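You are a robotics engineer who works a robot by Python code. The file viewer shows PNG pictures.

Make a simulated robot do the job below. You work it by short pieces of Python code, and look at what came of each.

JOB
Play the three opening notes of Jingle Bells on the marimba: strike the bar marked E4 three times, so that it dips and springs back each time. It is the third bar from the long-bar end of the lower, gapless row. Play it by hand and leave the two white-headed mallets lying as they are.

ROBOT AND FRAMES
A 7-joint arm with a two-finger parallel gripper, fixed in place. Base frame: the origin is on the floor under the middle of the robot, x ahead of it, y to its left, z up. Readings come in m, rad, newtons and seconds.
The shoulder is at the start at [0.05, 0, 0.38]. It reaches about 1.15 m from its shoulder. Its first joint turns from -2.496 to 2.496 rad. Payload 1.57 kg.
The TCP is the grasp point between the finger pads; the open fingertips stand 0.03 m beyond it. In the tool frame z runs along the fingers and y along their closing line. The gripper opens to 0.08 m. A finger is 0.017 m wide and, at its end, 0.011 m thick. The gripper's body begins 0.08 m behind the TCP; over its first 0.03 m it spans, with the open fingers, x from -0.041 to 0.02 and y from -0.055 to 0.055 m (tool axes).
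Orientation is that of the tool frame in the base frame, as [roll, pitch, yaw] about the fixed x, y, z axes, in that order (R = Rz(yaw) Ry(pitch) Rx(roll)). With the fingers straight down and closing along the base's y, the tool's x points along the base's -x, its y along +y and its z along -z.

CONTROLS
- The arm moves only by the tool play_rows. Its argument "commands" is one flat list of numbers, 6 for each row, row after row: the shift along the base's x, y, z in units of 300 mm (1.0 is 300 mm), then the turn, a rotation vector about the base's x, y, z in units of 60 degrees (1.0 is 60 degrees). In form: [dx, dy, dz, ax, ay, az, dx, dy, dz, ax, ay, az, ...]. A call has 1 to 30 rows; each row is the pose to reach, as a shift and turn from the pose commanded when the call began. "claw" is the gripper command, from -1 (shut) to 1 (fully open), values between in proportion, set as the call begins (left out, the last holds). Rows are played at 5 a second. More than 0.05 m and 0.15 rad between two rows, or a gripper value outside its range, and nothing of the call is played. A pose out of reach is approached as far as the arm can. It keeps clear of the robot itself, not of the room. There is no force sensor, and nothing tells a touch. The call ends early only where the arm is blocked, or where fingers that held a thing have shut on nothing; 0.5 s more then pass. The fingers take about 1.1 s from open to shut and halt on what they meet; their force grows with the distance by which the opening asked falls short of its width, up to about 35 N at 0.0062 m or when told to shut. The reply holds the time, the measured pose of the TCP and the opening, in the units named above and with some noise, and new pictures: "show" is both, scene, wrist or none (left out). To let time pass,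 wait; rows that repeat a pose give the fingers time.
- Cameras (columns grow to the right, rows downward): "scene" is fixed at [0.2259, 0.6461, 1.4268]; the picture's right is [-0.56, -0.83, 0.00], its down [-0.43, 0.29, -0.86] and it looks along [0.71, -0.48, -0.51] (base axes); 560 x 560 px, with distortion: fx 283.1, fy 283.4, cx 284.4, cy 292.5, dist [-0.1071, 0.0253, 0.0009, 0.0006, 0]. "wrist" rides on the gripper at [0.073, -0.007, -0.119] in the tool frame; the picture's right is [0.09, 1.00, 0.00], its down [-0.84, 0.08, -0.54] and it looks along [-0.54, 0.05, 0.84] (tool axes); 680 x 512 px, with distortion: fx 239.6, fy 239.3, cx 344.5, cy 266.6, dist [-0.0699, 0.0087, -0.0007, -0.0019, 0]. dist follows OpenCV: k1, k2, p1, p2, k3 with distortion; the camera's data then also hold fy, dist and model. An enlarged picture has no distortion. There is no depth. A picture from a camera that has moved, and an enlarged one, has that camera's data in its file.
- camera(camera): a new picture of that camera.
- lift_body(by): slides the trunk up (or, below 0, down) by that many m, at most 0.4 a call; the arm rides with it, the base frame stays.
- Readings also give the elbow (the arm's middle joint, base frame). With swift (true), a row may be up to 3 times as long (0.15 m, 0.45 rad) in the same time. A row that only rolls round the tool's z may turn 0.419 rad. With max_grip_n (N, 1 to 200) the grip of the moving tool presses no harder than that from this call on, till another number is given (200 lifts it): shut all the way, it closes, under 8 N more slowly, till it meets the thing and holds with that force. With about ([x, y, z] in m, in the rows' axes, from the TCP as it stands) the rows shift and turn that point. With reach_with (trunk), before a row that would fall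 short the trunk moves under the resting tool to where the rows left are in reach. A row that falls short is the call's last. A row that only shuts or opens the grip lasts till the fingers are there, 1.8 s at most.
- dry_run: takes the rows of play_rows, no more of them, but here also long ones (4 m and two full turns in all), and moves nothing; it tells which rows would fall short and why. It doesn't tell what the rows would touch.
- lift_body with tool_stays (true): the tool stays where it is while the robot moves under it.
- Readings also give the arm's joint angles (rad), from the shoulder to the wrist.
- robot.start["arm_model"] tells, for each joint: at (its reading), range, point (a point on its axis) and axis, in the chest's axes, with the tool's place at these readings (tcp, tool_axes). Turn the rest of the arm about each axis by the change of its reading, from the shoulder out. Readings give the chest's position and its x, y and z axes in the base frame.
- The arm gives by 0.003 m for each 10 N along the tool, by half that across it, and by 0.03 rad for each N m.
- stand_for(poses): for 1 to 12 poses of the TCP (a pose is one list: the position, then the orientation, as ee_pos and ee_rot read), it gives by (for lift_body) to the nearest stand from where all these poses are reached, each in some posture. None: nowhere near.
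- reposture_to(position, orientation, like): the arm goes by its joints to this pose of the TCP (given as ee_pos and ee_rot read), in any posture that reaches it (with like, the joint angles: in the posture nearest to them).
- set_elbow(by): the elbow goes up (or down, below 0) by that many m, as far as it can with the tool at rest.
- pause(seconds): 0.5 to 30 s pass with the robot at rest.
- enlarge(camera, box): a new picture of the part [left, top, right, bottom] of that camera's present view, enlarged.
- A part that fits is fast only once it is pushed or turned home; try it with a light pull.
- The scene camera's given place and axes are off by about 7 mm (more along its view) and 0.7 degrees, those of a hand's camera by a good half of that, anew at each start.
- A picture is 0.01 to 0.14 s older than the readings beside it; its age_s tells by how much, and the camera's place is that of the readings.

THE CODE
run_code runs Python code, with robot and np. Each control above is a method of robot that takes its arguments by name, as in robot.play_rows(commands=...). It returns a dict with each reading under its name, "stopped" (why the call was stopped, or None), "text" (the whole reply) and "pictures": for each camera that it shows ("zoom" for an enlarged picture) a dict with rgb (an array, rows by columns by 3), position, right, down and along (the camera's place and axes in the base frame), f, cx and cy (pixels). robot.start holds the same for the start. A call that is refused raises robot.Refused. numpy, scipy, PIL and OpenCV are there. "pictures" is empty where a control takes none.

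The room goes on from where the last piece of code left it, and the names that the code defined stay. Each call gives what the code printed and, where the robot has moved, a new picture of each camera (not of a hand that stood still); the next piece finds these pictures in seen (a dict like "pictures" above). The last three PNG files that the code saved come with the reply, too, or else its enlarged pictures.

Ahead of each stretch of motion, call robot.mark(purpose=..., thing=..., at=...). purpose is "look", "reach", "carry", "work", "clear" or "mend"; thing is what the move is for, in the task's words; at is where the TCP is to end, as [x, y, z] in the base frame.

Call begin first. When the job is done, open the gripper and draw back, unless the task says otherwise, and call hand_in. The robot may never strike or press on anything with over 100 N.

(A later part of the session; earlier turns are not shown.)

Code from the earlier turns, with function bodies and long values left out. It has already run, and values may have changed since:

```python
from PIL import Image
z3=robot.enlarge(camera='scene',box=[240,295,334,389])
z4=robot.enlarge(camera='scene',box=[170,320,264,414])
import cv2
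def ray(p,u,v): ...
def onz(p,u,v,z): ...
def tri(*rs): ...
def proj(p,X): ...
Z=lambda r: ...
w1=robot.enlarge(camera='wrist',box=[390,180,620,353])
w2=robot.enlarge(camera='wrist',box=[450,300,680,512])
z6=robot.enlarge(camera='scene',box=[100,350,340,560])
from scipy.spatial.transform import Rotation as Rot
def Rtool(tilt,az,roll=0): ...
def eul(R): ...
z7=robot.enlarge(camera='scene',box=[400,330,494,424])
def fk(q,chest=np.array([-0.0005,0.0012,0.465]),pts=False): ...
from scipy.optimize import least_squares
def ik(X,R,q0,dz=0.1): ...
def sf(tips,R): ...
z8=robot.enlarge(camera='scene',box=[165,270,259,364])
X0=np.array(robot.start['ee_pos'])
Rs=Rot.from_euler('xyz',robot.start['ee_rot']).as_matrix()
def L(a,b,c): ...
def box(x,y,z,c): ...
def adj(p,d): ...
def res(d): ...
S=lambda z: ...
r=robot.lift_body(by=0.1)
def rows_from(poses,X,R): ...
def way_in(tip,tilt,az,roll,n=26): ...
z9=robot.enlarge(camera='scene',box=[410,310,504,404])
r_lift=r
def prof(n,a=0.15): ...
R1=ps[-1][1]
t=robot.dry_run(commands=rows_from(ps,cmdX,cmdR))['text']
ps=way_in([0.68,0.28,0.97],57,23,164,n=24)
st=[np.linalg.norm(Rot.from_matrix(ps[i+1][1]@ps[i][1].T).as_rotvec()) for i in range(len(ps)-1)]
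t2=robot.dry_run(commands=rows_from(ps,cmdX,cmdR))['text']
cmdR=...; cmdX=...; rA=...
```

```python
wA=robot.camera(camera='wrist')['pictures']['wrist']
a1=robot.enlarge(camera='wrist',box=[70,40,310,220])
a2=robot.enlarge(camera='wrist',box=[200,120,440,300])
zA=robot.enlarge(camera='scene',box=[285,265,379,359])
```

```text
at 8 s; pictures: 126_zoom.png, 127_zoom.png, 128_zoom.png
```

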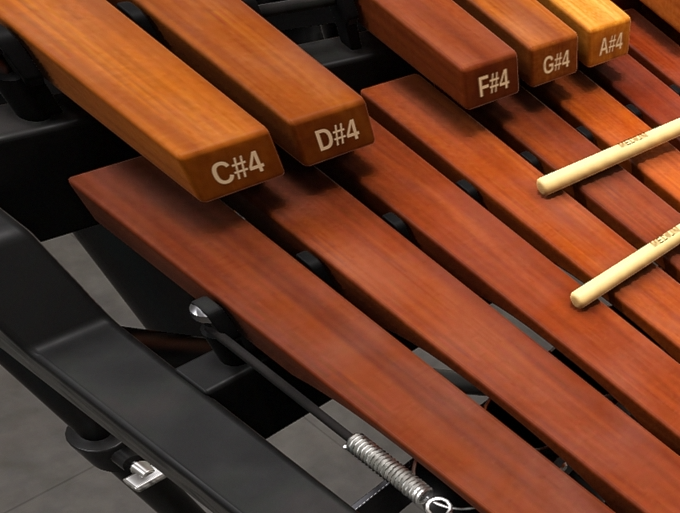

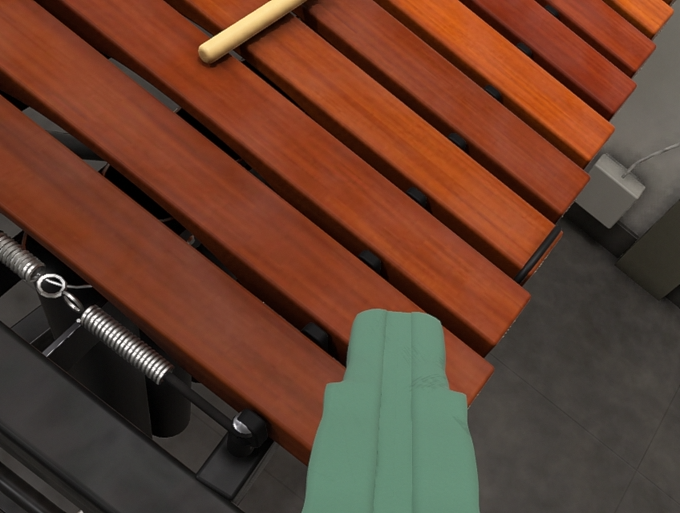

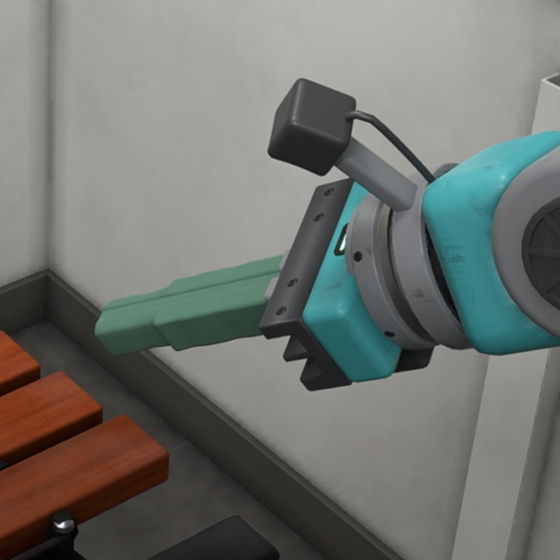

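```python
def pose(r): return np.array(r['ee_pos']),Rot.from_euler('xyz',r['ee_rot']).as_matrix()
def adjw(p,d):
    B=np.array([p['right'],p['down'],p['along']]).T
    return adj(p,np.r_[B@d[:3],B@d[3:6]])
obs={ 
'legR':[('s',Z(z6),440,351,4),('w',Z(w1),146,177,4)],
'legL':[('s',Z(z6),205,535,4),('w',Z(w1),469,205,4)],
'nutR':[('s',Z(z6),414,237,2),('w',Z(w1),424,436,4),('w',wA,223,306,2)],
'nutL':[('s',Z(z6),172,399,2),('w',Z(w2),602,92,4),('w',Z(a1),143,474,4)],
'malR':[('s',Z(z4),393,141,3),('w',Z(a1),577,300,2)],
'malL':[('s',Z(z4),235,138,3),('w',Z(a1),543,187,2)],
'scr1':[('s',Z(z4),335,398,3),('w',Z(a1),199,313,2)],
'scr2':[('s',Z(z3),331,347,3),('w',Z(a2),243,427,2)],
'C4n+':[('s',Z(z4),146,467,4),('w',Z(a1),69,179,2)],
'E4f':[('s',Z(z3),270,152,3),('w',Z(a2),530,294,2)],
'E4n':[('s',Z(z3),307,186,3),('w',Z(a2),493,346,3)],
'D4f':[('s',Z(z3),329,193,3),('w',Z(a2),493,367,2)],
'ring':[('s',Z(z3),168,442,3),('w',Z(a2),51,286,2)],
'hL':[('s',Z(z8),90,86,3),('w',wA,394,36,1)],
'hR':[('s',Z(z8),181,95,3),('w',wA,402,54,1)],
}
XA,RA=pose(rA);XL,RL=pose(r_lift)
kn=[('s',Z(z7),141,464,8,X0+Rs@[0,.045,.03]),('s',Z(z7),234,382,8,X0+Rs@[0,-.042,.03]),
    ('s',Z(z9),138,452,8,XL+RL@[0,.045,.03]),('s',Z(z9),232,371,8,XL+RL@[0,-.042,.03]),
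    ('s',Z(zA),100,318,5,XA+RA@[0.007,0,.03]),('w',Z(a2),398,311,4,XA+RA@[0.007,0,.03])]
screws=[((184,389),(280,310)),((253,395),(293,282)),((419,402),(318,217)),((480,401),(329,192))]
def BA(obs,kn):
    names=list(obs)
    P0=np.array([tri(*[ray(o[1],o[2],o[3]) for o in obs[n]])[0] for n in names])
    def cam(k,p,d): return adj(p,d[:6]) if k=='s' else adjw(p,d[6:12])
    def f(v):
        d=v[:12];sx,sz,y1,y2=v[12:16];P=v[16:].reshape(-1,3)
        r=[d[:3]/0.008,d[3:6]/0.012,d[6:9]/0.004,d[9:]/0.007]
        for n,X in zip(names,P):
            for k,p,u,w,sg in obs[n]: r.append((proj(cam(k,p,d),X)-[u,w])/sg)
        for k,p,u,w,sg,X in kn: r.append((proj(cam(k,p,d),X)-[u,w])/sg)
        for (a,b),y in zip(screws,[-y2,-y1,y1,y2]):
            X=XA+RA@[sx,y,sz]
            r.append((proj(cam('w',wA,d),X)-a)/3);r.append((proj(cam('s',Z(zA),d),X)-b)/3)
        return np.concatenate(r)
    s=least_squares(f,np.r_[np.zeros(12),0.016,-0.08,0.024,0.045,P0.ravel()],x_scale=0.01)
    C=np.sqrt(np.diag(np.linalg.inv(s.jac.T@s.jac)))
    print('cost',s.cost,len(s.fun)-len(s.x),s.x[:16])
    for i,n in enumerate(names): print(n,s.x[16+3*i:19+3*i],C[16+3*i:19+3*i])
    return s,dict(zip(names,s.x[16:].reshape(-1,3)))
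s,PT=BA(obs,kn);D=s.x[:12]
print(s.fun.round(1))
```

```text
cost 6.093885837077455 43 [-0.0117  0.0077 -0.0037  0.0112  0.0059 -0.0049  0.0027  0.0006  0.0029
 -0.0036  0.0022  0.0017  0.0178 -0.0892  0.0186  0.0339]
legR [0.6364 0.3627 0.1382] [0.0066 0.006  0.0142]
legL [0.6374 0.7957 0.1394] [0.0054 0.0081 0.0111]
nutR [0.6336 0.4075 0.5585] [0.0027 0.0028 0.0043]
nutL [0.6361 0.749  0.5551] [0.0029 0.0044 0.0047]
malR [0.7934 0.4341 0.8832] [0.0026 0.002  0.003 ]
malL [0.84   0.4976 0.8829] [0.0029 0.0025 0.003 ]
scr1 [0.6703 0.5201 0.8755] [0.0019 0.0022 0.0028]
scr2 [0.671  0.3097 0.8759] [0.0018 0.001  0.0032]
C4n+ [0.6802 0.5966 0.8774] [0.0021 0.0028 0.0029]
E4f [0.8038 0.2541 0.8825] [0.004  0.0014 0.0041]
E4n [0.7693 0.2535 0.8809] [0.0037 0.0016 0.0043]
D4f [0.7588 0.248  0.8818] [0.0033 0.0013 0.0041]
ring [0.6701 0.3997 0.8691] [0.0017 0.0015 0.0029]
hL [1.1945 0.4722 0.9051] [0.0079 0.0037 0.0038]
hR [1.1499 0.4277 0.9045] [0.0075 0.0032 0.0037]
[-1.5  1.  -0.5  0.9  0.5 -0.4  0.7  0.1  0.7 -0.5  0.3  0.2 -0.2 -0.4
  0.1 -0.3 -0.1 -0.1  0.  -0.1  0.4  0.6 -0.1  0.5  0.2 -0.4  0.2  0.4
  0.1  0.5  0.3 -0.1 -0.2 -0.3 -0.1  0.2 -0.1 -0.3 -0.1  0.2  0.1  0.2
  0.1 -0.1  0.5  0.3  0.  -0.3  0.1  0.1  0.  -0.   0.   0.1  0.  -0.
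  0.4  0.5  0.2 -0.5 -0.1 -0.1 -0.   0.1  0.1  0.1  0.  -0.1  0.  -0.5
 -0.4  0.3  0.  -0.3 -0.3  0.2 -0.2 -0.  -0.7  0.5  0.4 -0.3  0.1  0.2
 -0.5 -0.1 -0.3 -0.   0.2  0.2  0.1  0.2  0.1  0.  -0.4  0.1 -0.  -0.1
 -0.1 -0.1  0.1  0.3 -0.3 -0.3]
at 8 s; pictures: none, as the robot has not moved
```

```python
R1=cmdR;print(R1)
tipH=np.array([0.794,0.355,0.927]);XH=tipH-0.03*R1[:,2]
ps=[(cmdX+(XH-cmdX)*s_,R1) for s_ in prof(7,0.3)]
ext=[(XH+[0,0,dz],R1) for dz in(-0.025,-0.05,-0.025,0,-0.025,-0.05,-0.025,0)]
t=robot.dry_run(commands=rows_from(ps+ext,cmdX,cmdR))['text'];print(t)
if t.startswith('every'):
    robot.mark(purpose='reach',thing='bar marked E4',at=[float(v) for v in XH])
    rB=robot.play_rows(commands=rows_from(ps,cmdX,cmdR),show='both');print(rB['text'])
    cmdX=XH;print(cmdX)
    wB=robot.camera(camera='wrist')['pictures']['wrist']
    b1=robot.enlarge(camera='wrist',box=[20,80,300,290])
    b2=robot.enlarge(camera='wrist',box=[230,170,510,380])
    zB=robot.enlarge(camera='scene',box=[230,280,324,374])
```

```text
[[ 0.3742  0.5138  0.772 ]
 [ 0.4583 -0.8262  0.3277]
 [ 0.8062  0.2312 -0.5446]]
every row is in reach
t: 9.6
ee_pos: [0.772, 0.3451, 0.9448]
ee_rot: [2.737, -0.936, 0.888]
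gripper_width: 0.0
joint angles: [-0.056, 0.255, -0.204, 0.03, 0.216, 0.4, 3.002]
elbow: [0.3836, 0.1502, 0.9836]
joints allow a turn about the tool's z of: [0.0, -5.934]
trunk travel left (down, up): [-0.2, 0.01]
chest position: [0.0013, 0.0013, 0.5646]
chest axes: [[1.0, 0.0, -0.0022], [0.0, 1.0, -0.0022], [0.0022, 0.0022, 1.0]]
[0.7708 0.3452 0.9433]
at 10 s; pictures: scene, wrist, 132_zoom.png, 133_zoom.png, 134_zoom.png
```

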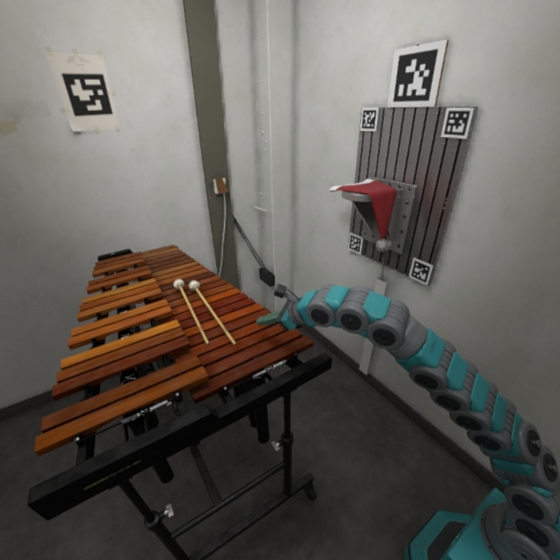

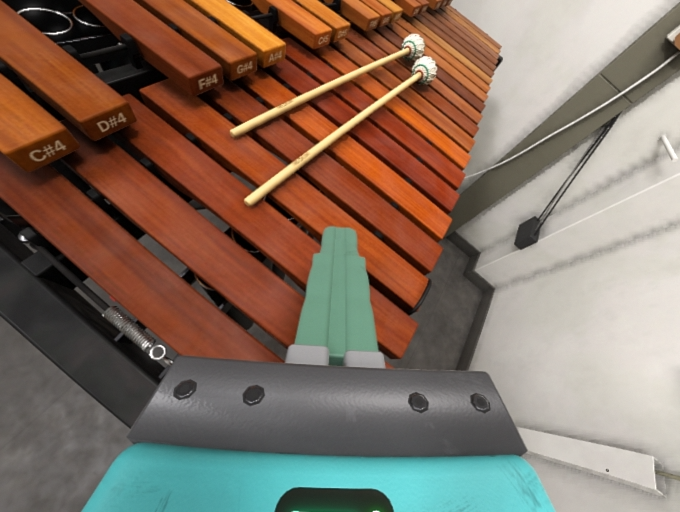

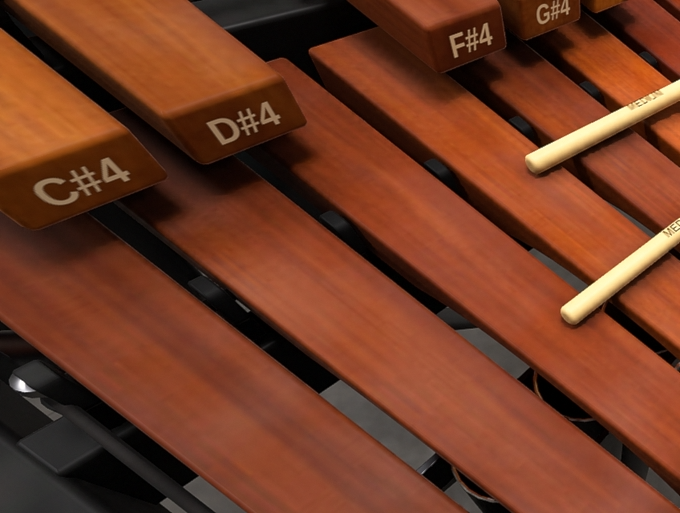

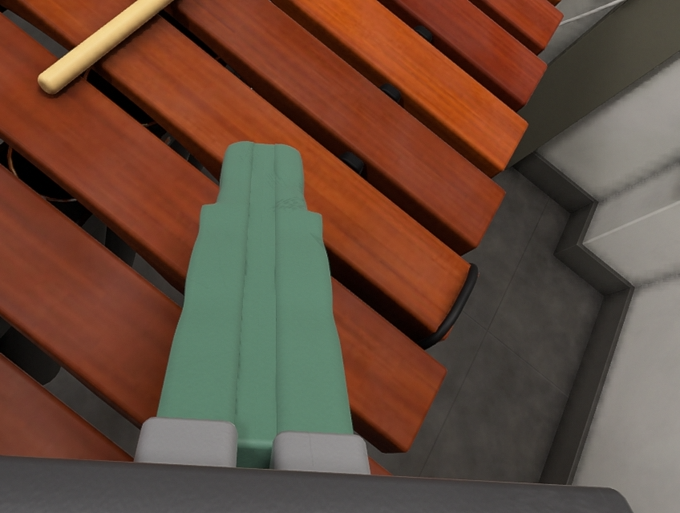

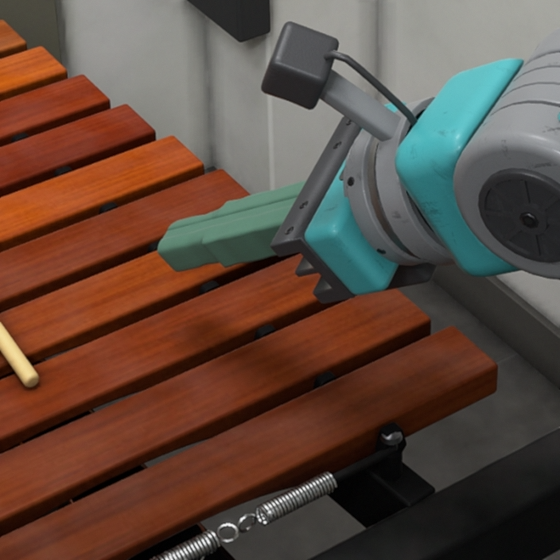

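```python
XB,RB=pose(rB)
obs['malR']+= [('w',Z(b1),569,315,2)]
obs['malL']+= [('w',Z(b1),532,164,2)]
obs['scr1']+= [('w',Z(b1),20,383,3)]
obs['E4f']+= [('w',Z(b2),446,369,2)]
obs['E4n']+= [('w',Z(b2),406,452,2)]
obs['ring']+= [('w',wB,157,353,1)]
obs['hL']+= [('w',wB,413,46,1)]
obs['hR']+= [('w',wB,424,70,1)]
obs['F4n+']=[('s',Z(z4),26,208,4),('w',Z(a1),361,90,2),('w',Z(b1),308,49,2)]
obs['G4f']=[('s',Z(z3),163,80,3),('w',Z(a2),589,177,2),('w',Z(b2),504,191,2)]
obs['A4f']=[('s',Z(z3),113,46,3),('w',Z(a2),614,127,2),('w',Z(b2),527,123,2)]
kn.append(('s',Z(zB),165,237,5,XB+RB@[0.007,0,.03]))
s,PT=BA(obs,kn);D=s.x[:12]
print('tip',XB+RB@[0,0,.03],'low corners',XB+RB@[-.0085,-.011,.03],XB+RB@[-.0085,.011,.03])
print('body',XB+RB@[-.041,-.055,-.08])
for nm,p in (('s',adj(Z(zB),D[:6])),):
    im=cv2.resize(p['rgb'].copy(),None,fx=2,fy=2,interpolation=cv2.INTER_CUBIC)
    def L(a,b,c):
        A=proj(p,XB+RB@np.array(a))*2;B=proj(p,XB+RB@np.array(b))*2
        cv2.line(im,tuple(int(v) for v in A),tuple(int(v) for v in B),c,1,cv2.LINE_AA)
    box((-.0085,.0085),(-.011,.011),(0,.03),(255,0,0));box((-.041,.02),(-.055,.055),(-.11,-.08),(255,255,0))
    for y in(-.011,.011):
        c=XB+RB@[-.0085,y,.03];c[2]=0.879
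        cv2.circle(im,tuple(int(v) for v in proj(p,c)*2),4,(0,255,255),-1)
    Image.fromarray(im).save('ov.png')
```

```text
cost 83.32914841190154 70 [-0.0215  0.0062 -0.0037  0.008   0.0037  0.009   0.0028  0.0018  0.0016
  0.0032 -0.001  -0.0055  0.0168 -0.09    0.0189  0.0344]
legR [0.6338 0.3611 0.1315] [0.0066 0.0057 0.0134]
legL [0.632  0.7972 0.1288] [0.0053 0.0069 0.0095]
nutR [0.6319 0.4083 0.5546] [0.0026 0.0024 0.0036]
nutL [0.6313 0.7525 0.5487] [0.0025 0.003  0.0036]
malR [0.793  0.438  0.8823] [0.0017 0.0012 0.0025]
malL [0.8388 0.5024 0.8828] [0.002  0.0016 0.0024]
scr1 [0.6671 0.5229 0.8755] [0.0014 0.0013 0.0022]
scr2 [0.6708 0.3107 0.8742] [0.0016 0.0009 0.0028]
C4n+ [0.6767 0.6001 0.8768] [0.0017 0.0019 0.0025]
E4f [0.8074 0.2558 0.8792] [0.0019 0.0011 0.0026]
E4n [0.7716 0.2549 0.8782] [0.0017 0.0012 0.0028]
D4f [0.7606 0.2491 0.8798] [0.0029 0.0012 0.0037]
ring [0.6683 0.4017 0.8683] [0.0013 0.0009 0.0022]
hL [1.1976 0.4805 0.9048] [0.0057 0.0021 0.0029]
hR [1.1534 0.4352 0.9035] [0.0056 0.0018 0.003 ]
F4n+ [0.8161 0.5997 0.8808] [0.0018 0.002  0.0024]
G4f [0.9001 0.2687 0.8784] [0.0033 0.0013 0.0031]
A4f [0.9458 0.2756 0.8795] [0.0041 0.0013 0.0033]
tip [0.7952 0.3549 0.9284] low corners [0.7863 0.3601 0.919 ] [0.7976 0.3419 0.9242]
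body [0.6666 0.3456 0.9426]
at 10 s; pictures: ov.png
```

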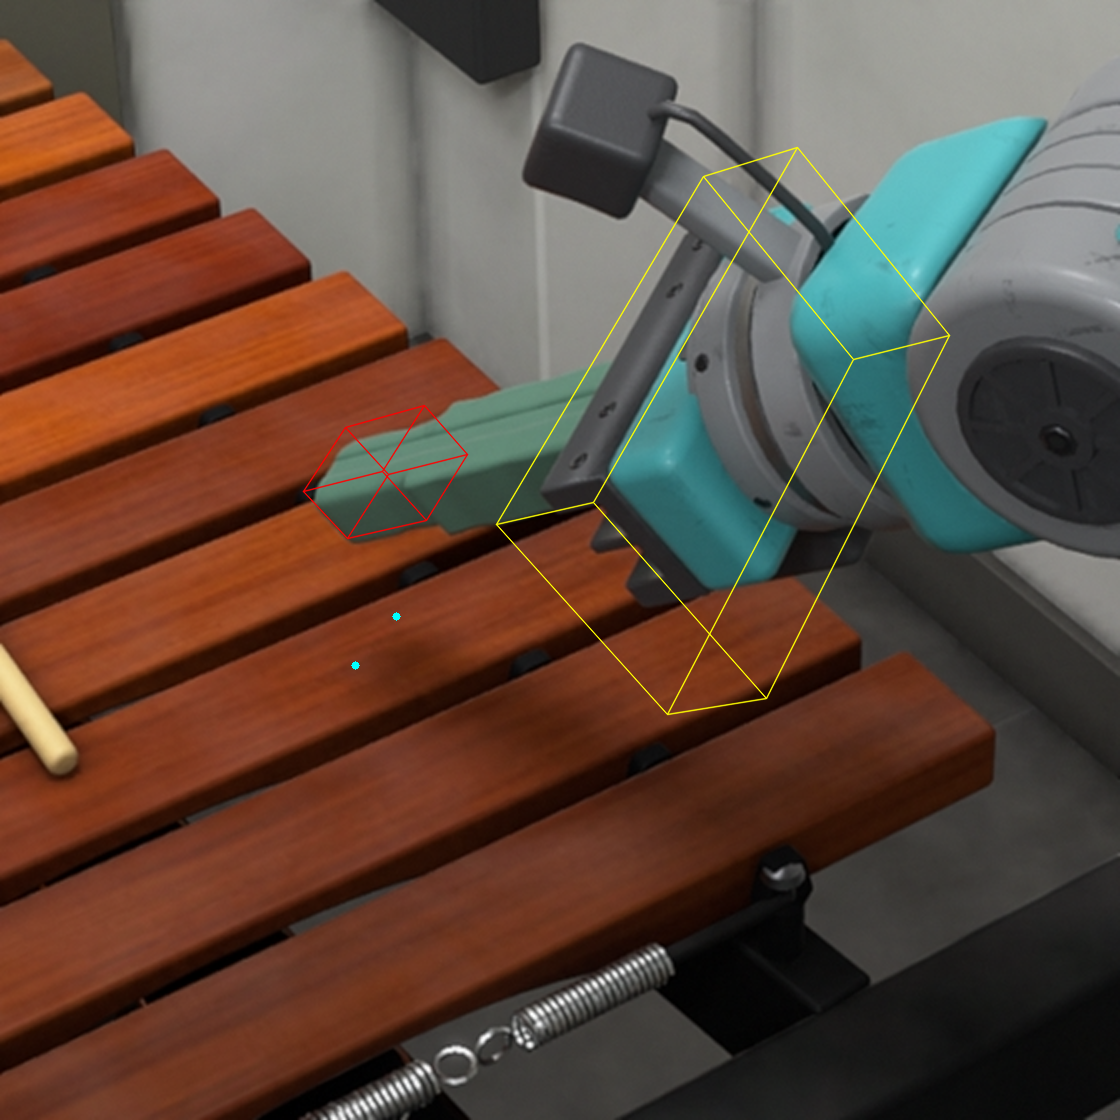

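```python
seq=[-0.028,-0.050]+[-0.028,0,-0.028,-0.050]*2+[-0.028,0]
t=robot.dry_run(commands=rows_from([(XH+[0,0,d],R1) for d in seq],cmdX,cmdR))['text'];print(t)
BOX=[255,300,311,356]
e0=robot.enlarge(camera='scene',box=BOX)
if t.startswith('every'):
    ps=[(XH+[0,0,d],R1) for d in seq[:2]]
    robot.mark(purpose='work',thing='bar marked E4',at=[float(v) for v in ps[-1][0]])
    r1=robot.play_rows(commands=rows_from(ps,cmdX,cmdR));print(r1['text'],r1['stopped'])
    cmdX=ps[-1][0];print(cmdX)
    e1=robot.enlarge(camera='scene',box=BOX)
    zC=robot.enlarge(camera='scene',box=[230,280,324,374])
    c2=robot.enlarge(camera='wrist',box=[230,170,510,380])
    Image.fromarray(np.hstack([Z(e0)['rgb'],Z(e1)['rgb']])).save('cmp.png')
    Image.fromarray(Z(zC)['rgb']).save('zC.png');Image.fromarray(Z(c2)['rgb']).save('c2.png')
```

```text
every row is in reach
t: 10.4
ee_pos: [0.772, 0.3444, 0.901]
ee_rot: [2.722, -0.956, 0.9]
gripper_width: 0.0
joint angles: [-0.068, 0.204, -0.222, 0.143, 0.312, 0.29, 2.936]
elbow: [0.3557, 0.1566, 0.9898]
joints allow a turn about the tool's z of: [0.0, -6.109]
trunk travel left (down, up): [-0.2, 0.01]
chest position: [0.0013, 0.001, 0.5649]
chest axes: [[1.0, -0.0001, -0.0006], [0.0001, 1.0, -0.0016], [0.0006, 0.0016, 1.0]] None
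[0.7708 0.3452 0.8933]
at 10 s; pictures: scene, wrist, cmp.png, zC.png, c2.png
```

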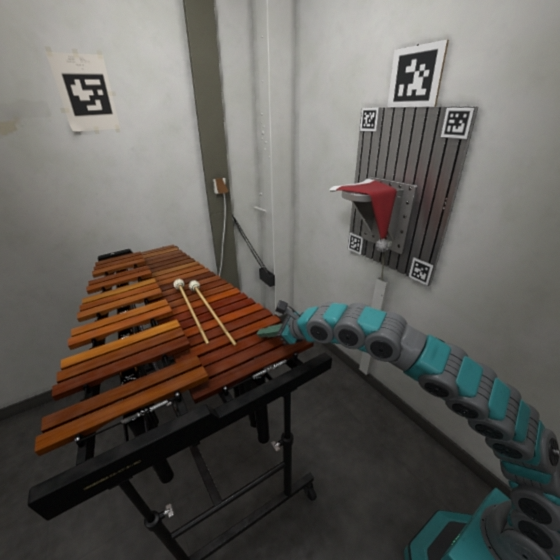

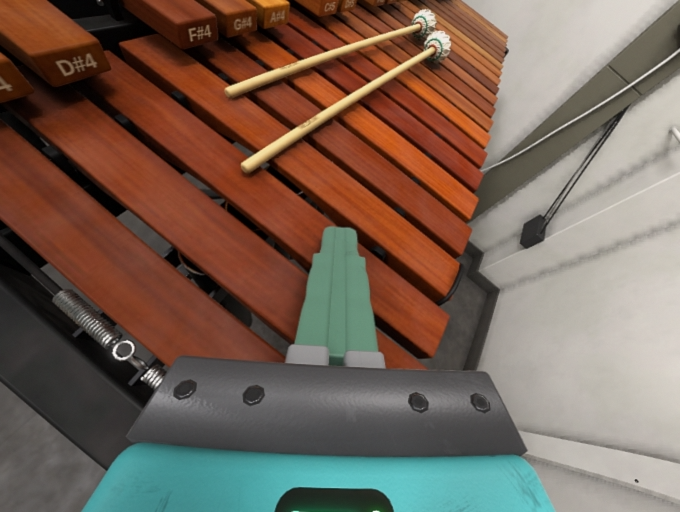

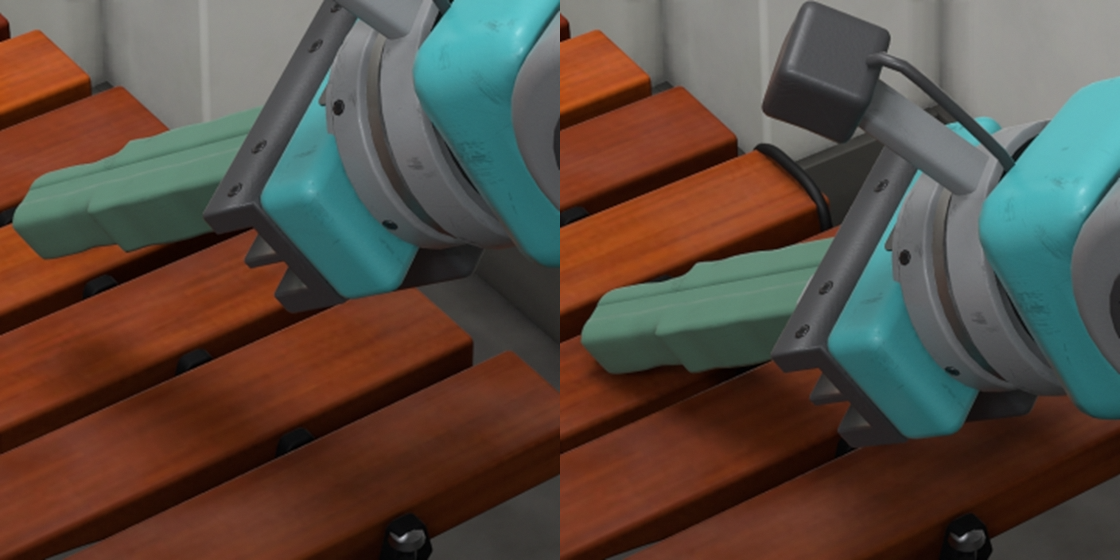

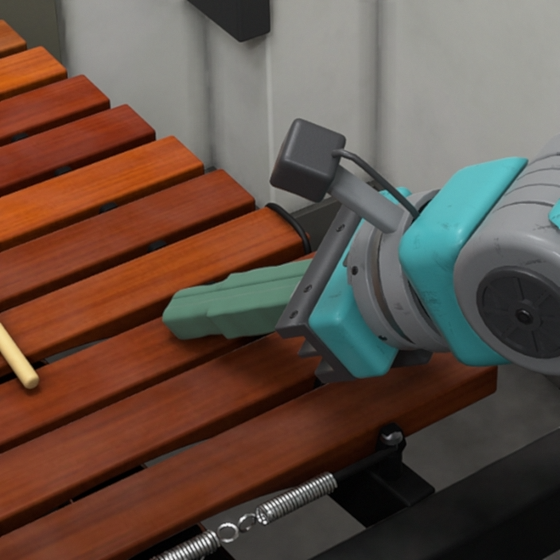

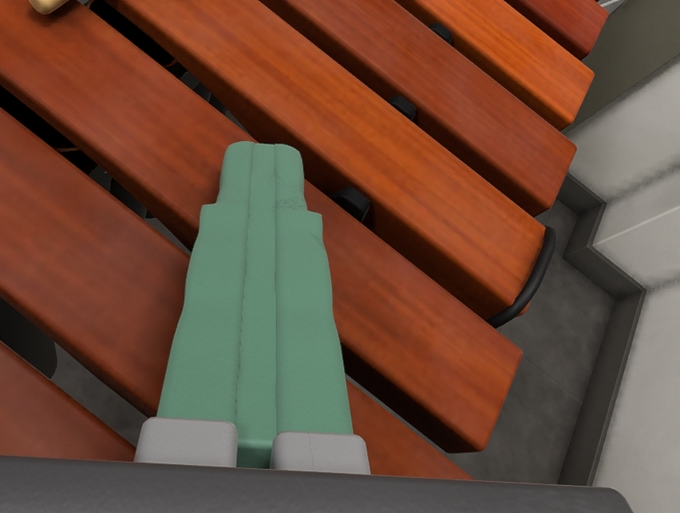

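```python
z4b=robot.enlarge(camera='scene',box=[170,320,264,414])
def profx(p,y0,y1,z=0.879):
    q=adj(p,D[:6]);xs=np.arange(0.67,0.90,0.00025);out=[]
    g=p['rgb'][...,0].astype(np.float32)
    for y in np.linspace(y0,y1,15):
        P=np.c_[xs,np.full_like(xs,y),np.full_like(xs,z)]-q['position']
        u=q['f']*(P@q['right'])/(P@q['along'])+q['cx'];v=q['f']*(P@q['down'])/(P@q['along'])+q['cy']
        out.append(cv2.remap(g,u[None].astype(np.float32),v[None].astype(np.float32),cv2.INTER_LINEAR)[0])
    return xs,np.mean(out,0)
def plot(cur,name):
    im=np.full((500,1000,3),255,np.uint8)
    for (xs,v),c in zip(cur,[(0,0,255),(255,0,0),(0,160,0),(0,0,0)]):
        cv2.polylines(im,[np.c_[(xs-0.67)*4000,490-v*2.5].astype(np.int32)],False,c,1,cv2.LINE_AA)
    for x in np.arange(0.68,0.9,0.02): cv2.putText(im,'%.2f'%x,(int((x-.67)*4000),15),0,0.4,(0,0,0));cv2.line(im,(int((x-.67)*4000),0),(int((x-.67)*4000),25),(0,0,0))
    Image.fromarray(im).save(name)
plot([profx(Z(z4),0.46,0.485),profx(Z(z4b),0.46,0.485)],'pl.png')
df=np.clip(128+3*(Z(z4b)['rgb'].astype(int)-Z(z4)['rgb']),0,255).astype(np.uint8)
Image.fromarray(np.hstack([Z(z4)['rgb'],Z(z4b)['rgb'],df])).save('cmp.png')
X1_,R1_=pose(r1);print(X1_+R1_@[-.0085,-.011,.03])
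cw=robot.camera(camera='wrist');print(cw['text'],cw['pictures']['wrist']['position'],wB['position'])
```

```text
[0.7868 0.3596 0.8757]
taken [0.7013 0.3433 1.0217] [0.7039 0.3459 1.0661]
at 10 s; pictures: pl.png, cmp.png
```

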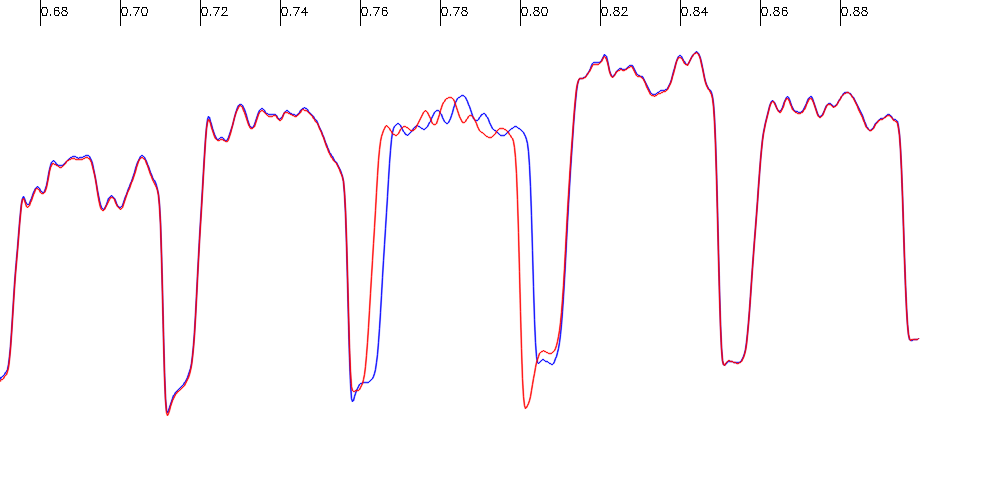

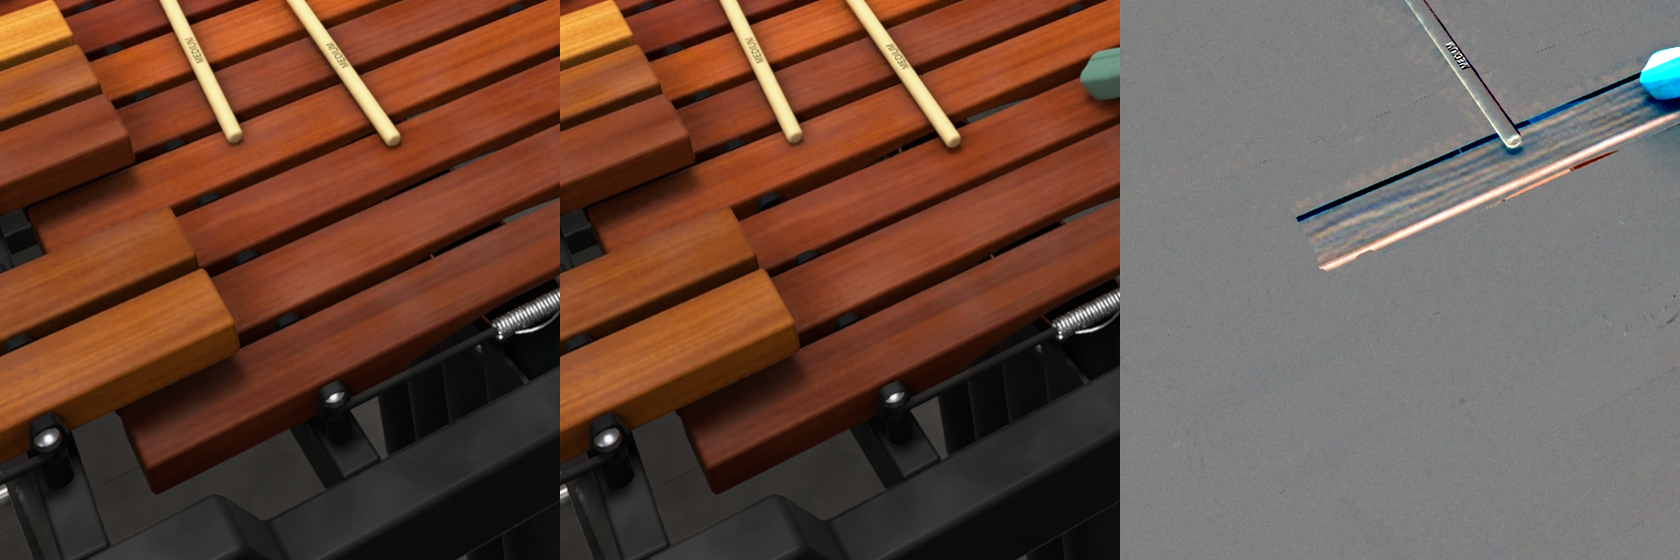

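```python
xs0,v0=profx(Z(z4),0.46,0.485)
def dips():
    z=Z(robot.enlarge(camera='scene',box=[170,320,264,414]));xs,v=profx(z,0.46,0.485);out={}
    for n,(a,b) in dict(C4=(0.68,0.712),D4=(0.725,0.758),E4=(0.77,0.805),F4=(0.82,0.853)).items():
        m=(xs>a)&(xs<b);sh=np.arange(-0.002,0.007,0.00005)
        e=[np.var(np.interp(xs[m]-s_,xs,v)-v0[m]) for s_ in sh]
        out[n]=round(float(sh[np.argmin(e)]*0.544/0.58*1000),2)
    return out
print('first',dips())
ps=[(XH+[0,0,d],R1) for d in (-0.028,0,-0.028,-0.0495)]
t=robot.dry_run(commands=rows_from(ps,cmdX,cmdR))['text'];print(t)
if t.startswith('every'):
    robot.mark(purpose='work',thing='bar marked E4',at=[float(v) for v in ps[-1][0]])
    r2=robot.play_rows(commands=rows_from(ps,cmdX,cmdR));print(r2['text'],r2['stopped'])
    cmdX=ps[-1][0];print('second',dips())
```

```text
first {'C4': -0.0, 'D4': -0.05, 'E4': 3.19, 'F4': -0.0}
every row is in reach
t: 11.6
ee_pos: [0.7734, 0.3465, 0.9002]
ee_rot: [2.725, -0.954, 0.899]
gripper_width: 0.0
joint angles: [-0.094, 0.208, -0.208, 0.141, 0.288, 0.293, 2.937]
elbow: [0.3608, 0.1559, 0.9874]
joints allow a turn about the tool's z of: [0.0, -6.109]
trunk travel left (down, up): [-0.2, 0.01]
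chest position: [0.001, 0.0018, 0.5643]
chest axes: [[1.0, 0.0, -0.0011], [0.0, 1.0, -0.002], [0.0011, 0.002, 1.0]] None
second {'C4': -0.0, 'D4': -0.05, 'E4': 3.19, 'F4': -0.0}
at 12 s; pictures: scene, wrist, 145_zoom.png, 148_zoom.png
```

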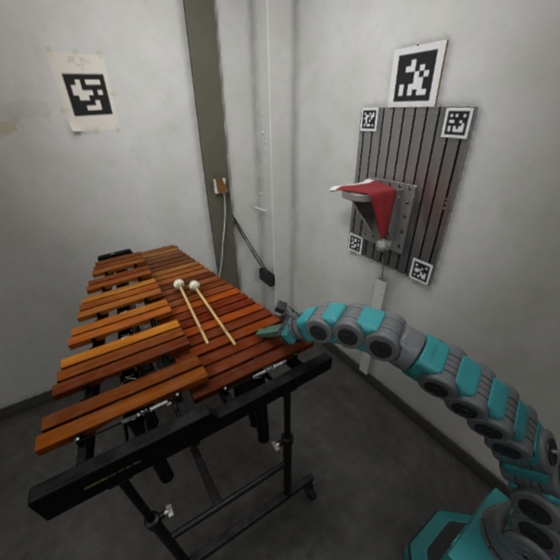

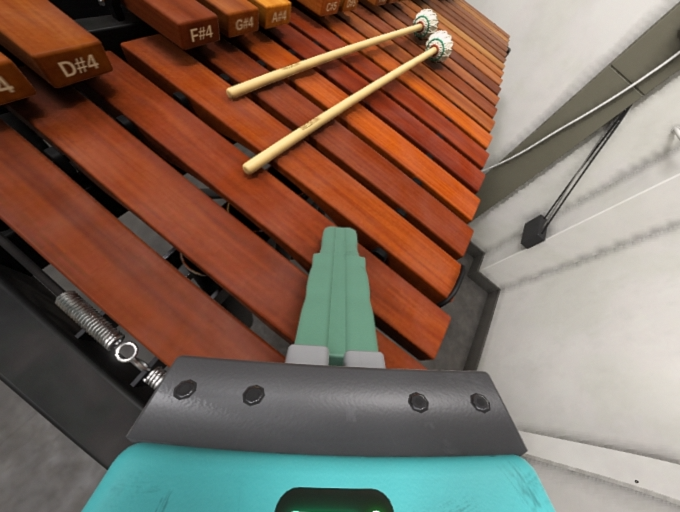

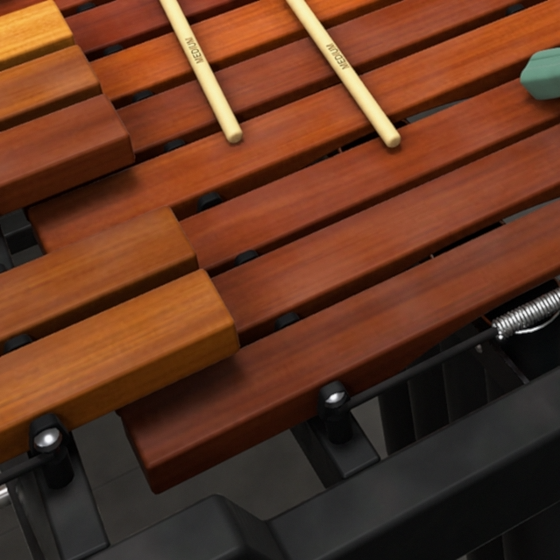

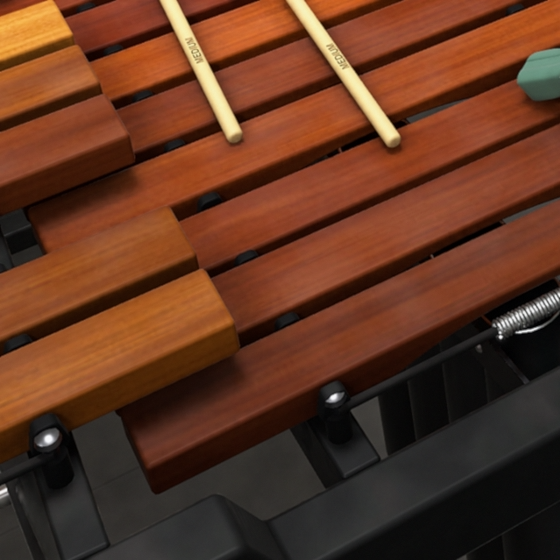

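```python
ps=[(XH+[0,0,d],R1) for d in (-0.028,0,-0.028,-0.0495)]
t=robot.dry_run(commands=rows_from(ps,cmdX,cmdR))['text'];print(t)
if t.startswith('every'):
    robot.mark(purpose='work',thing='bar marked E4',at=[float(v) for v in ps[-1][0]])
    r3=robot.play_rows(commands=rows_from(ps,cmdX,cmdR));print(r3['text'],r3['stopped'])
    cmdX=ps[-1][0];print('third',dips())
back=[(XH+np.array(d),R1) for d in ([0,0,-0.028],[-0.004,-0.002,0.0],[-0.025,-0.014,0.022],[-0.06,-0.037,0.036],[-0.098,-0.063,0.045],[-0.136,-0.089,0.05],[-0.168,-0.111,0.053],[-0.182,-0.12,0.054])]
print(robot.dry_run(commands=rows_from(back,cmdX,cmdR))['text'])
```

```text
every row is in reach
t: 12.7
ee_pos: [0.7696, 0.3449, 0.901]
ee_rot: [2.728, -0.951, 0.895]
gripper_width: 0.0
joint angles: [-0.101, 0.204, -0.204, 0.145, 0.286, 0.293, 2.934]
elbow: [0.3594, 0.1581, 0.9935]
joints allow a turn about the tool's z of: [0.0, -6.109]
trunk travel left (down, up): [-0.2, 0.01]
chest position: [0.0011, 0.0018, 0.5642]
chest axes: [[1.0, -0.0001, -0.0012], [0.0001, 1.0, -0.0019], [0.0012, 0.0019, 1.0]] None
third {'C4': -0.0, 'D4': -0.05, 'E4': 2.77, 'F4': 0.05}
every row is in reach
at 13 s; pictures: scene, wrist, 152_zoom.png
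```

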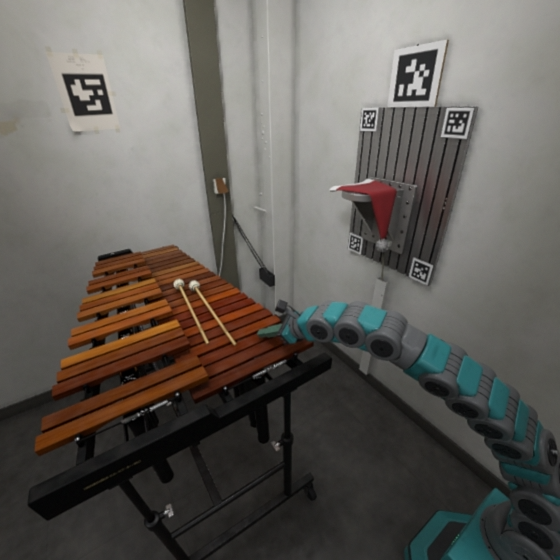

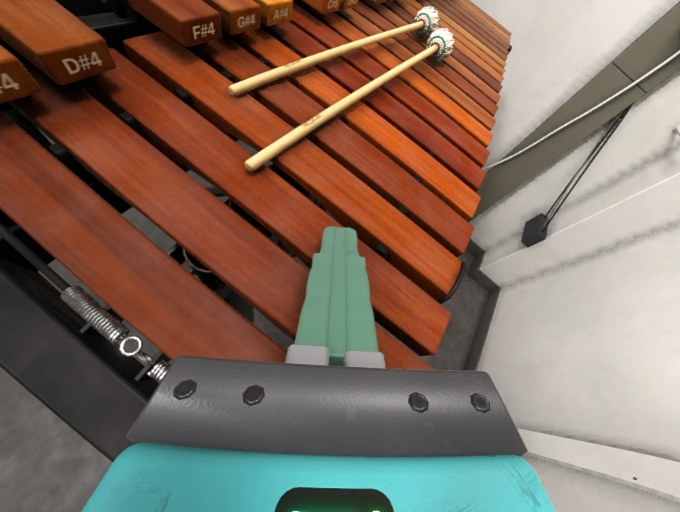

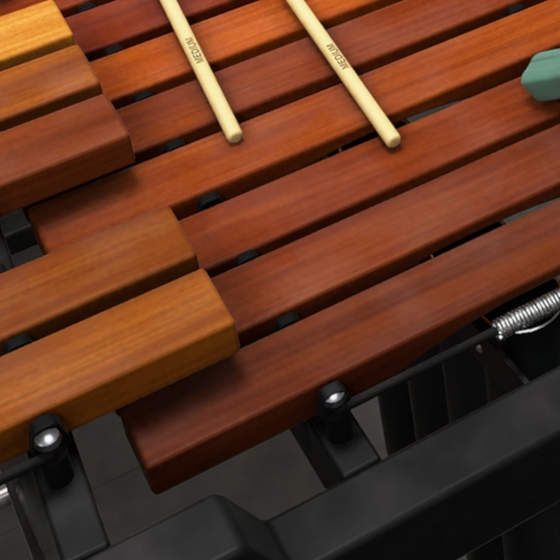

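```python
for i in range(2): print(dips())
cw=robot.camera(camera='wrist');print({k:v for k,v in cw.items() if k!='pictures'},cw['pictures']['wrist']['position'],cw['pictures']['wrist']['along'],wB['along'])
for r in (rB,r1,r2,r3):
    X,R=pose(r);print(X+R@[-.0085,-.011,.03],Rot.from_matrix(R@R1.T).as_rotvec())
```

```text
{'C4': -0.0, 'D4': -0.05, 'E4': 2.77, 'F4': 0.05}
{'C4': -0.0, 'D4': -0.05, 'E4': 2.77, 'F4': 0.05}
{'stopped': None, 'text': 'taken', 'taken': ''} [0.6988 0.3451 1.0217] [ 0.4851 -0.0088 -0.8744] [ 0.4734 -0.0154 -0.8807]
[0.7863 0.3601 0.919 ] [-0.0025 -0.0004 -0.0006]
[0.7868 0.3596 0.8757] [ 0.0076 -0.0198 -0.0008]
[0.7882 0.3617 0.8748] [ 0.0071 -0.0172  0.0006]
[0.7843 0.3601 0.8756] [ 0.0059 -0.0139 -0.0009]
at 13 s; pictures: 155_zoom.png, 156_zoom.png
```

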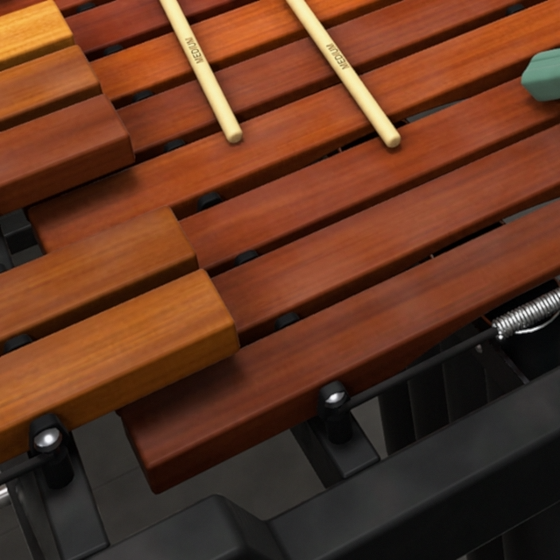

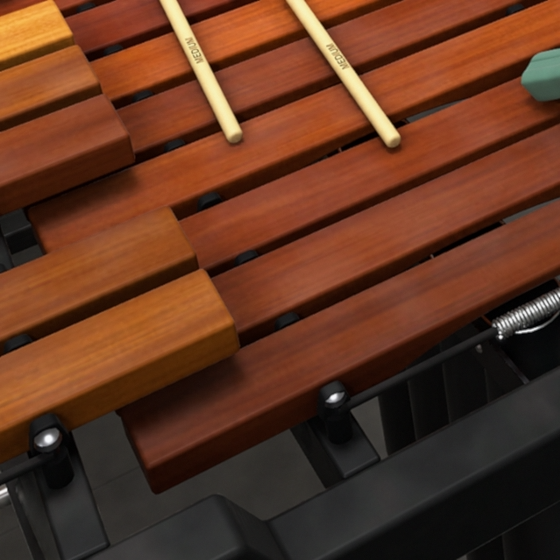

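```python
ps=[(XH+[0,0,-0.0525],R1)]
robot.mark(purpose='work',thing='bar marked E4',at=[float(v) for v in ps[-1][0]])
r4=robot.play_rows(commands=rows_from(ps,cmdX,cmdR));print(r4['text'],r4['stopped'])
cmdX=ps[-1][0];print('third',dips())
X,R=pose(r4);print(X+R@[-.0085,-.011,.03],Rot.from_matrix(R@R1.T).as_rotvec())
```

```text
t: 13.1
ee_pos: [0.7694, 0.3448, 0.9007]
ee_rot: [2.72, -0.957, 0.9]
gripper_width: 0.0
joint angles: [-0.103, 0.202, -0.204, 0.15, 0.29, 0.286, 2.93]
elbow: [0.3575, 0.1564, 0.9904]
joints allow a turn about the tool's z of: [0.0, -6.109]
trunk travel left (down, up): [-0.2, 0.01]
chest position: [0.0006, 0.0016, 0.5642]
chest axes: [[1.0, 0.0, -0.0004], [0.0, 1.0, -0.0015], [0.0004, 0.0015, 1.0]] None
third {'C4': -0.0, 'D4': -0.05, 'E4': 3.24, 'F4': -0.0}
[0.7843 0.36   0.8754] [ 0.0077 -0.0213 -0.0024]
at 13 s; pictures: scene, wrist, 159_zoom.png
```

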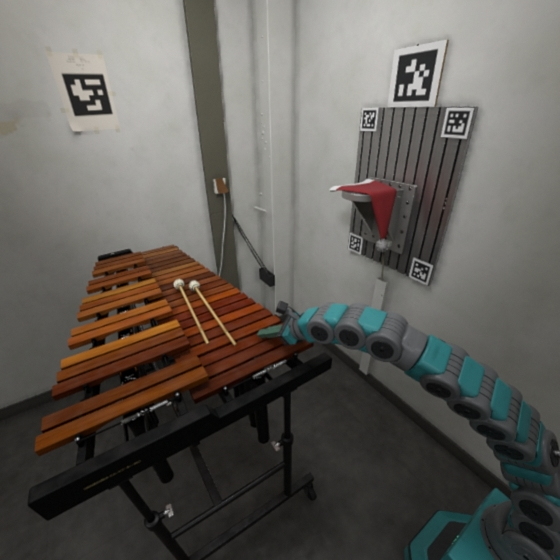

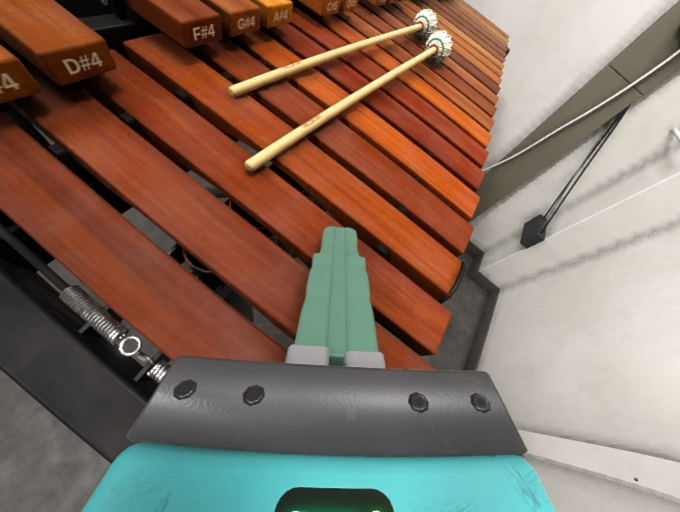

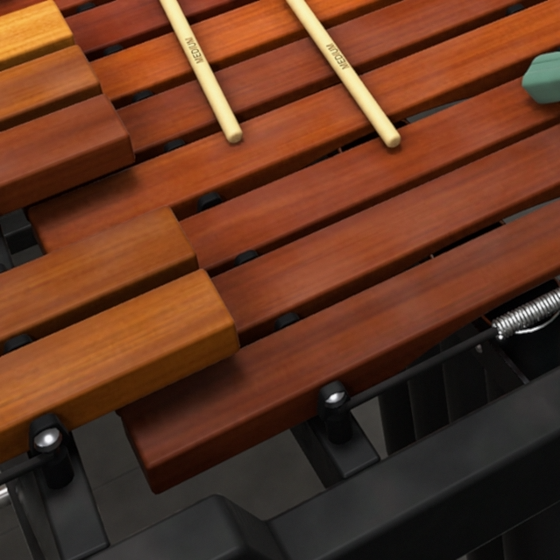

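```python
back=[(XH+np.array(d),R1) for d in ([0,0,-0.023],[-0.006,-0.003,0.004],[-0.027,-0.015,0.024],[-0.06,-0.037,0.037],[-0.098,-0.063,0.045],[-0.136,-0.089,0.05],[-0.168,-0.111,0.053],[-0.182,-0.12,0.054])]
t=robot.dry_run(commands=rows_from(back,cmdX,cmdR))['text'];print(t)
if t.startswith('every'):
    robot.mark(purpose='clear',thing='bar marked E4',at=[float(v) for v in back[-1][0]])
    r5=robot.play_rows(commands=rows_from(back,cmdX,cmdR),claw=1);print(r5['text'],r5['stopped'])
    cmdX=back[-1][0];print('end',dips())
    z8b=robot.enlarge(camera='scene',box=[165,270,259,364])
    df=np.clip(128+3*(Z(z8b)['rgb'].astype(int)-Z(z8)['rgb']),0,255).astype(np.uint8)
    Image.fromarray(np.hstack([Z(z8)['rgb'],Z(z8b)['rgb'],df])).save('cmp.png')
```

```text
every row is in reach
t: 15.2
ee_pos: [0.589, 0.2263, 0.9976]
ee_rot: [2.735, -0.938, 0.891]
gripper_width: 0.08
joint angles: [-0.183, 0.005, -0.099, 0.305, 0.363, 0.304, 2.688]
elbow: [0.1638, 0.0784, 1.0898]
joints allow a turn about the tool's z of: [0.349, -6.283]
trunk travel left (down, up): [-0.2, 0.01]
chest position: [0.0008, 0.0016, 0.5639]
chest axes: [[1.0, 0.0, -0.0007], [0.0, 1.0, -0.0016], [0.0007, 0.0016, 1.0]] None
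end {'C4': -0.0, 'D4': -0.0, 'E4': -0.0, 'F4': -0.0}
at 15 s; pictures: scene, wrist, cmp.png
```

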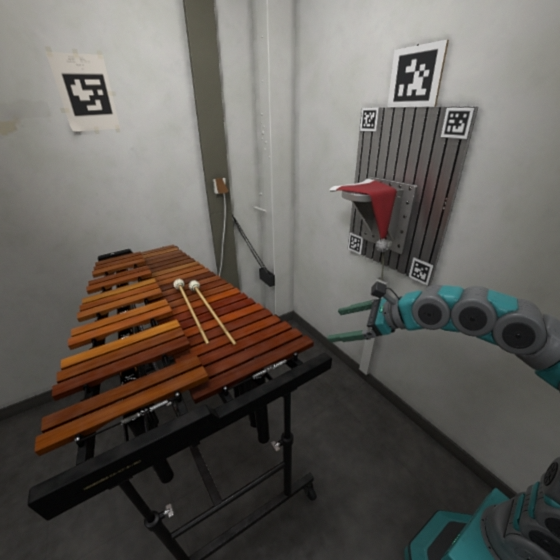

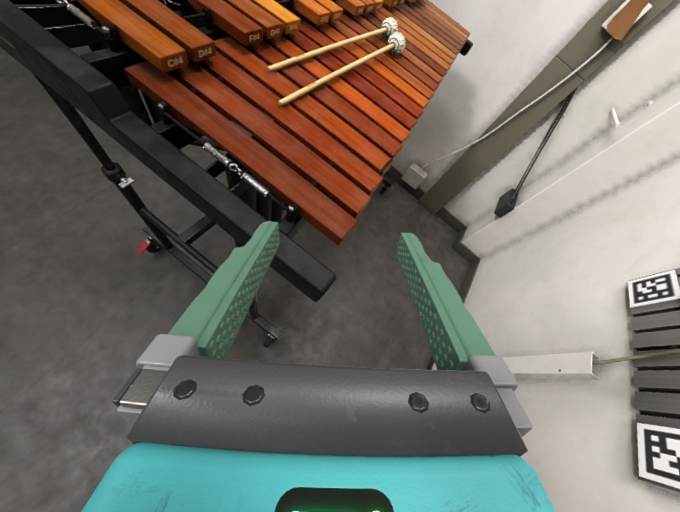

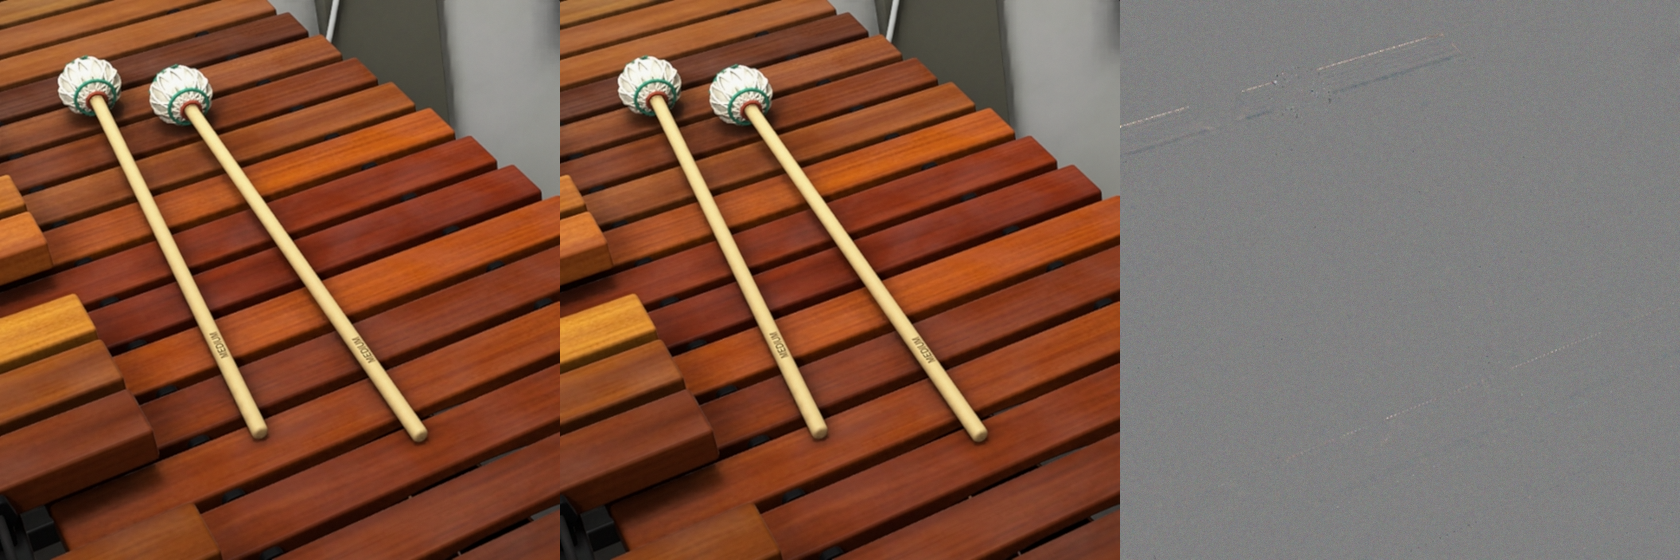

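Request:
hand_in()

```text
Handed in.
```

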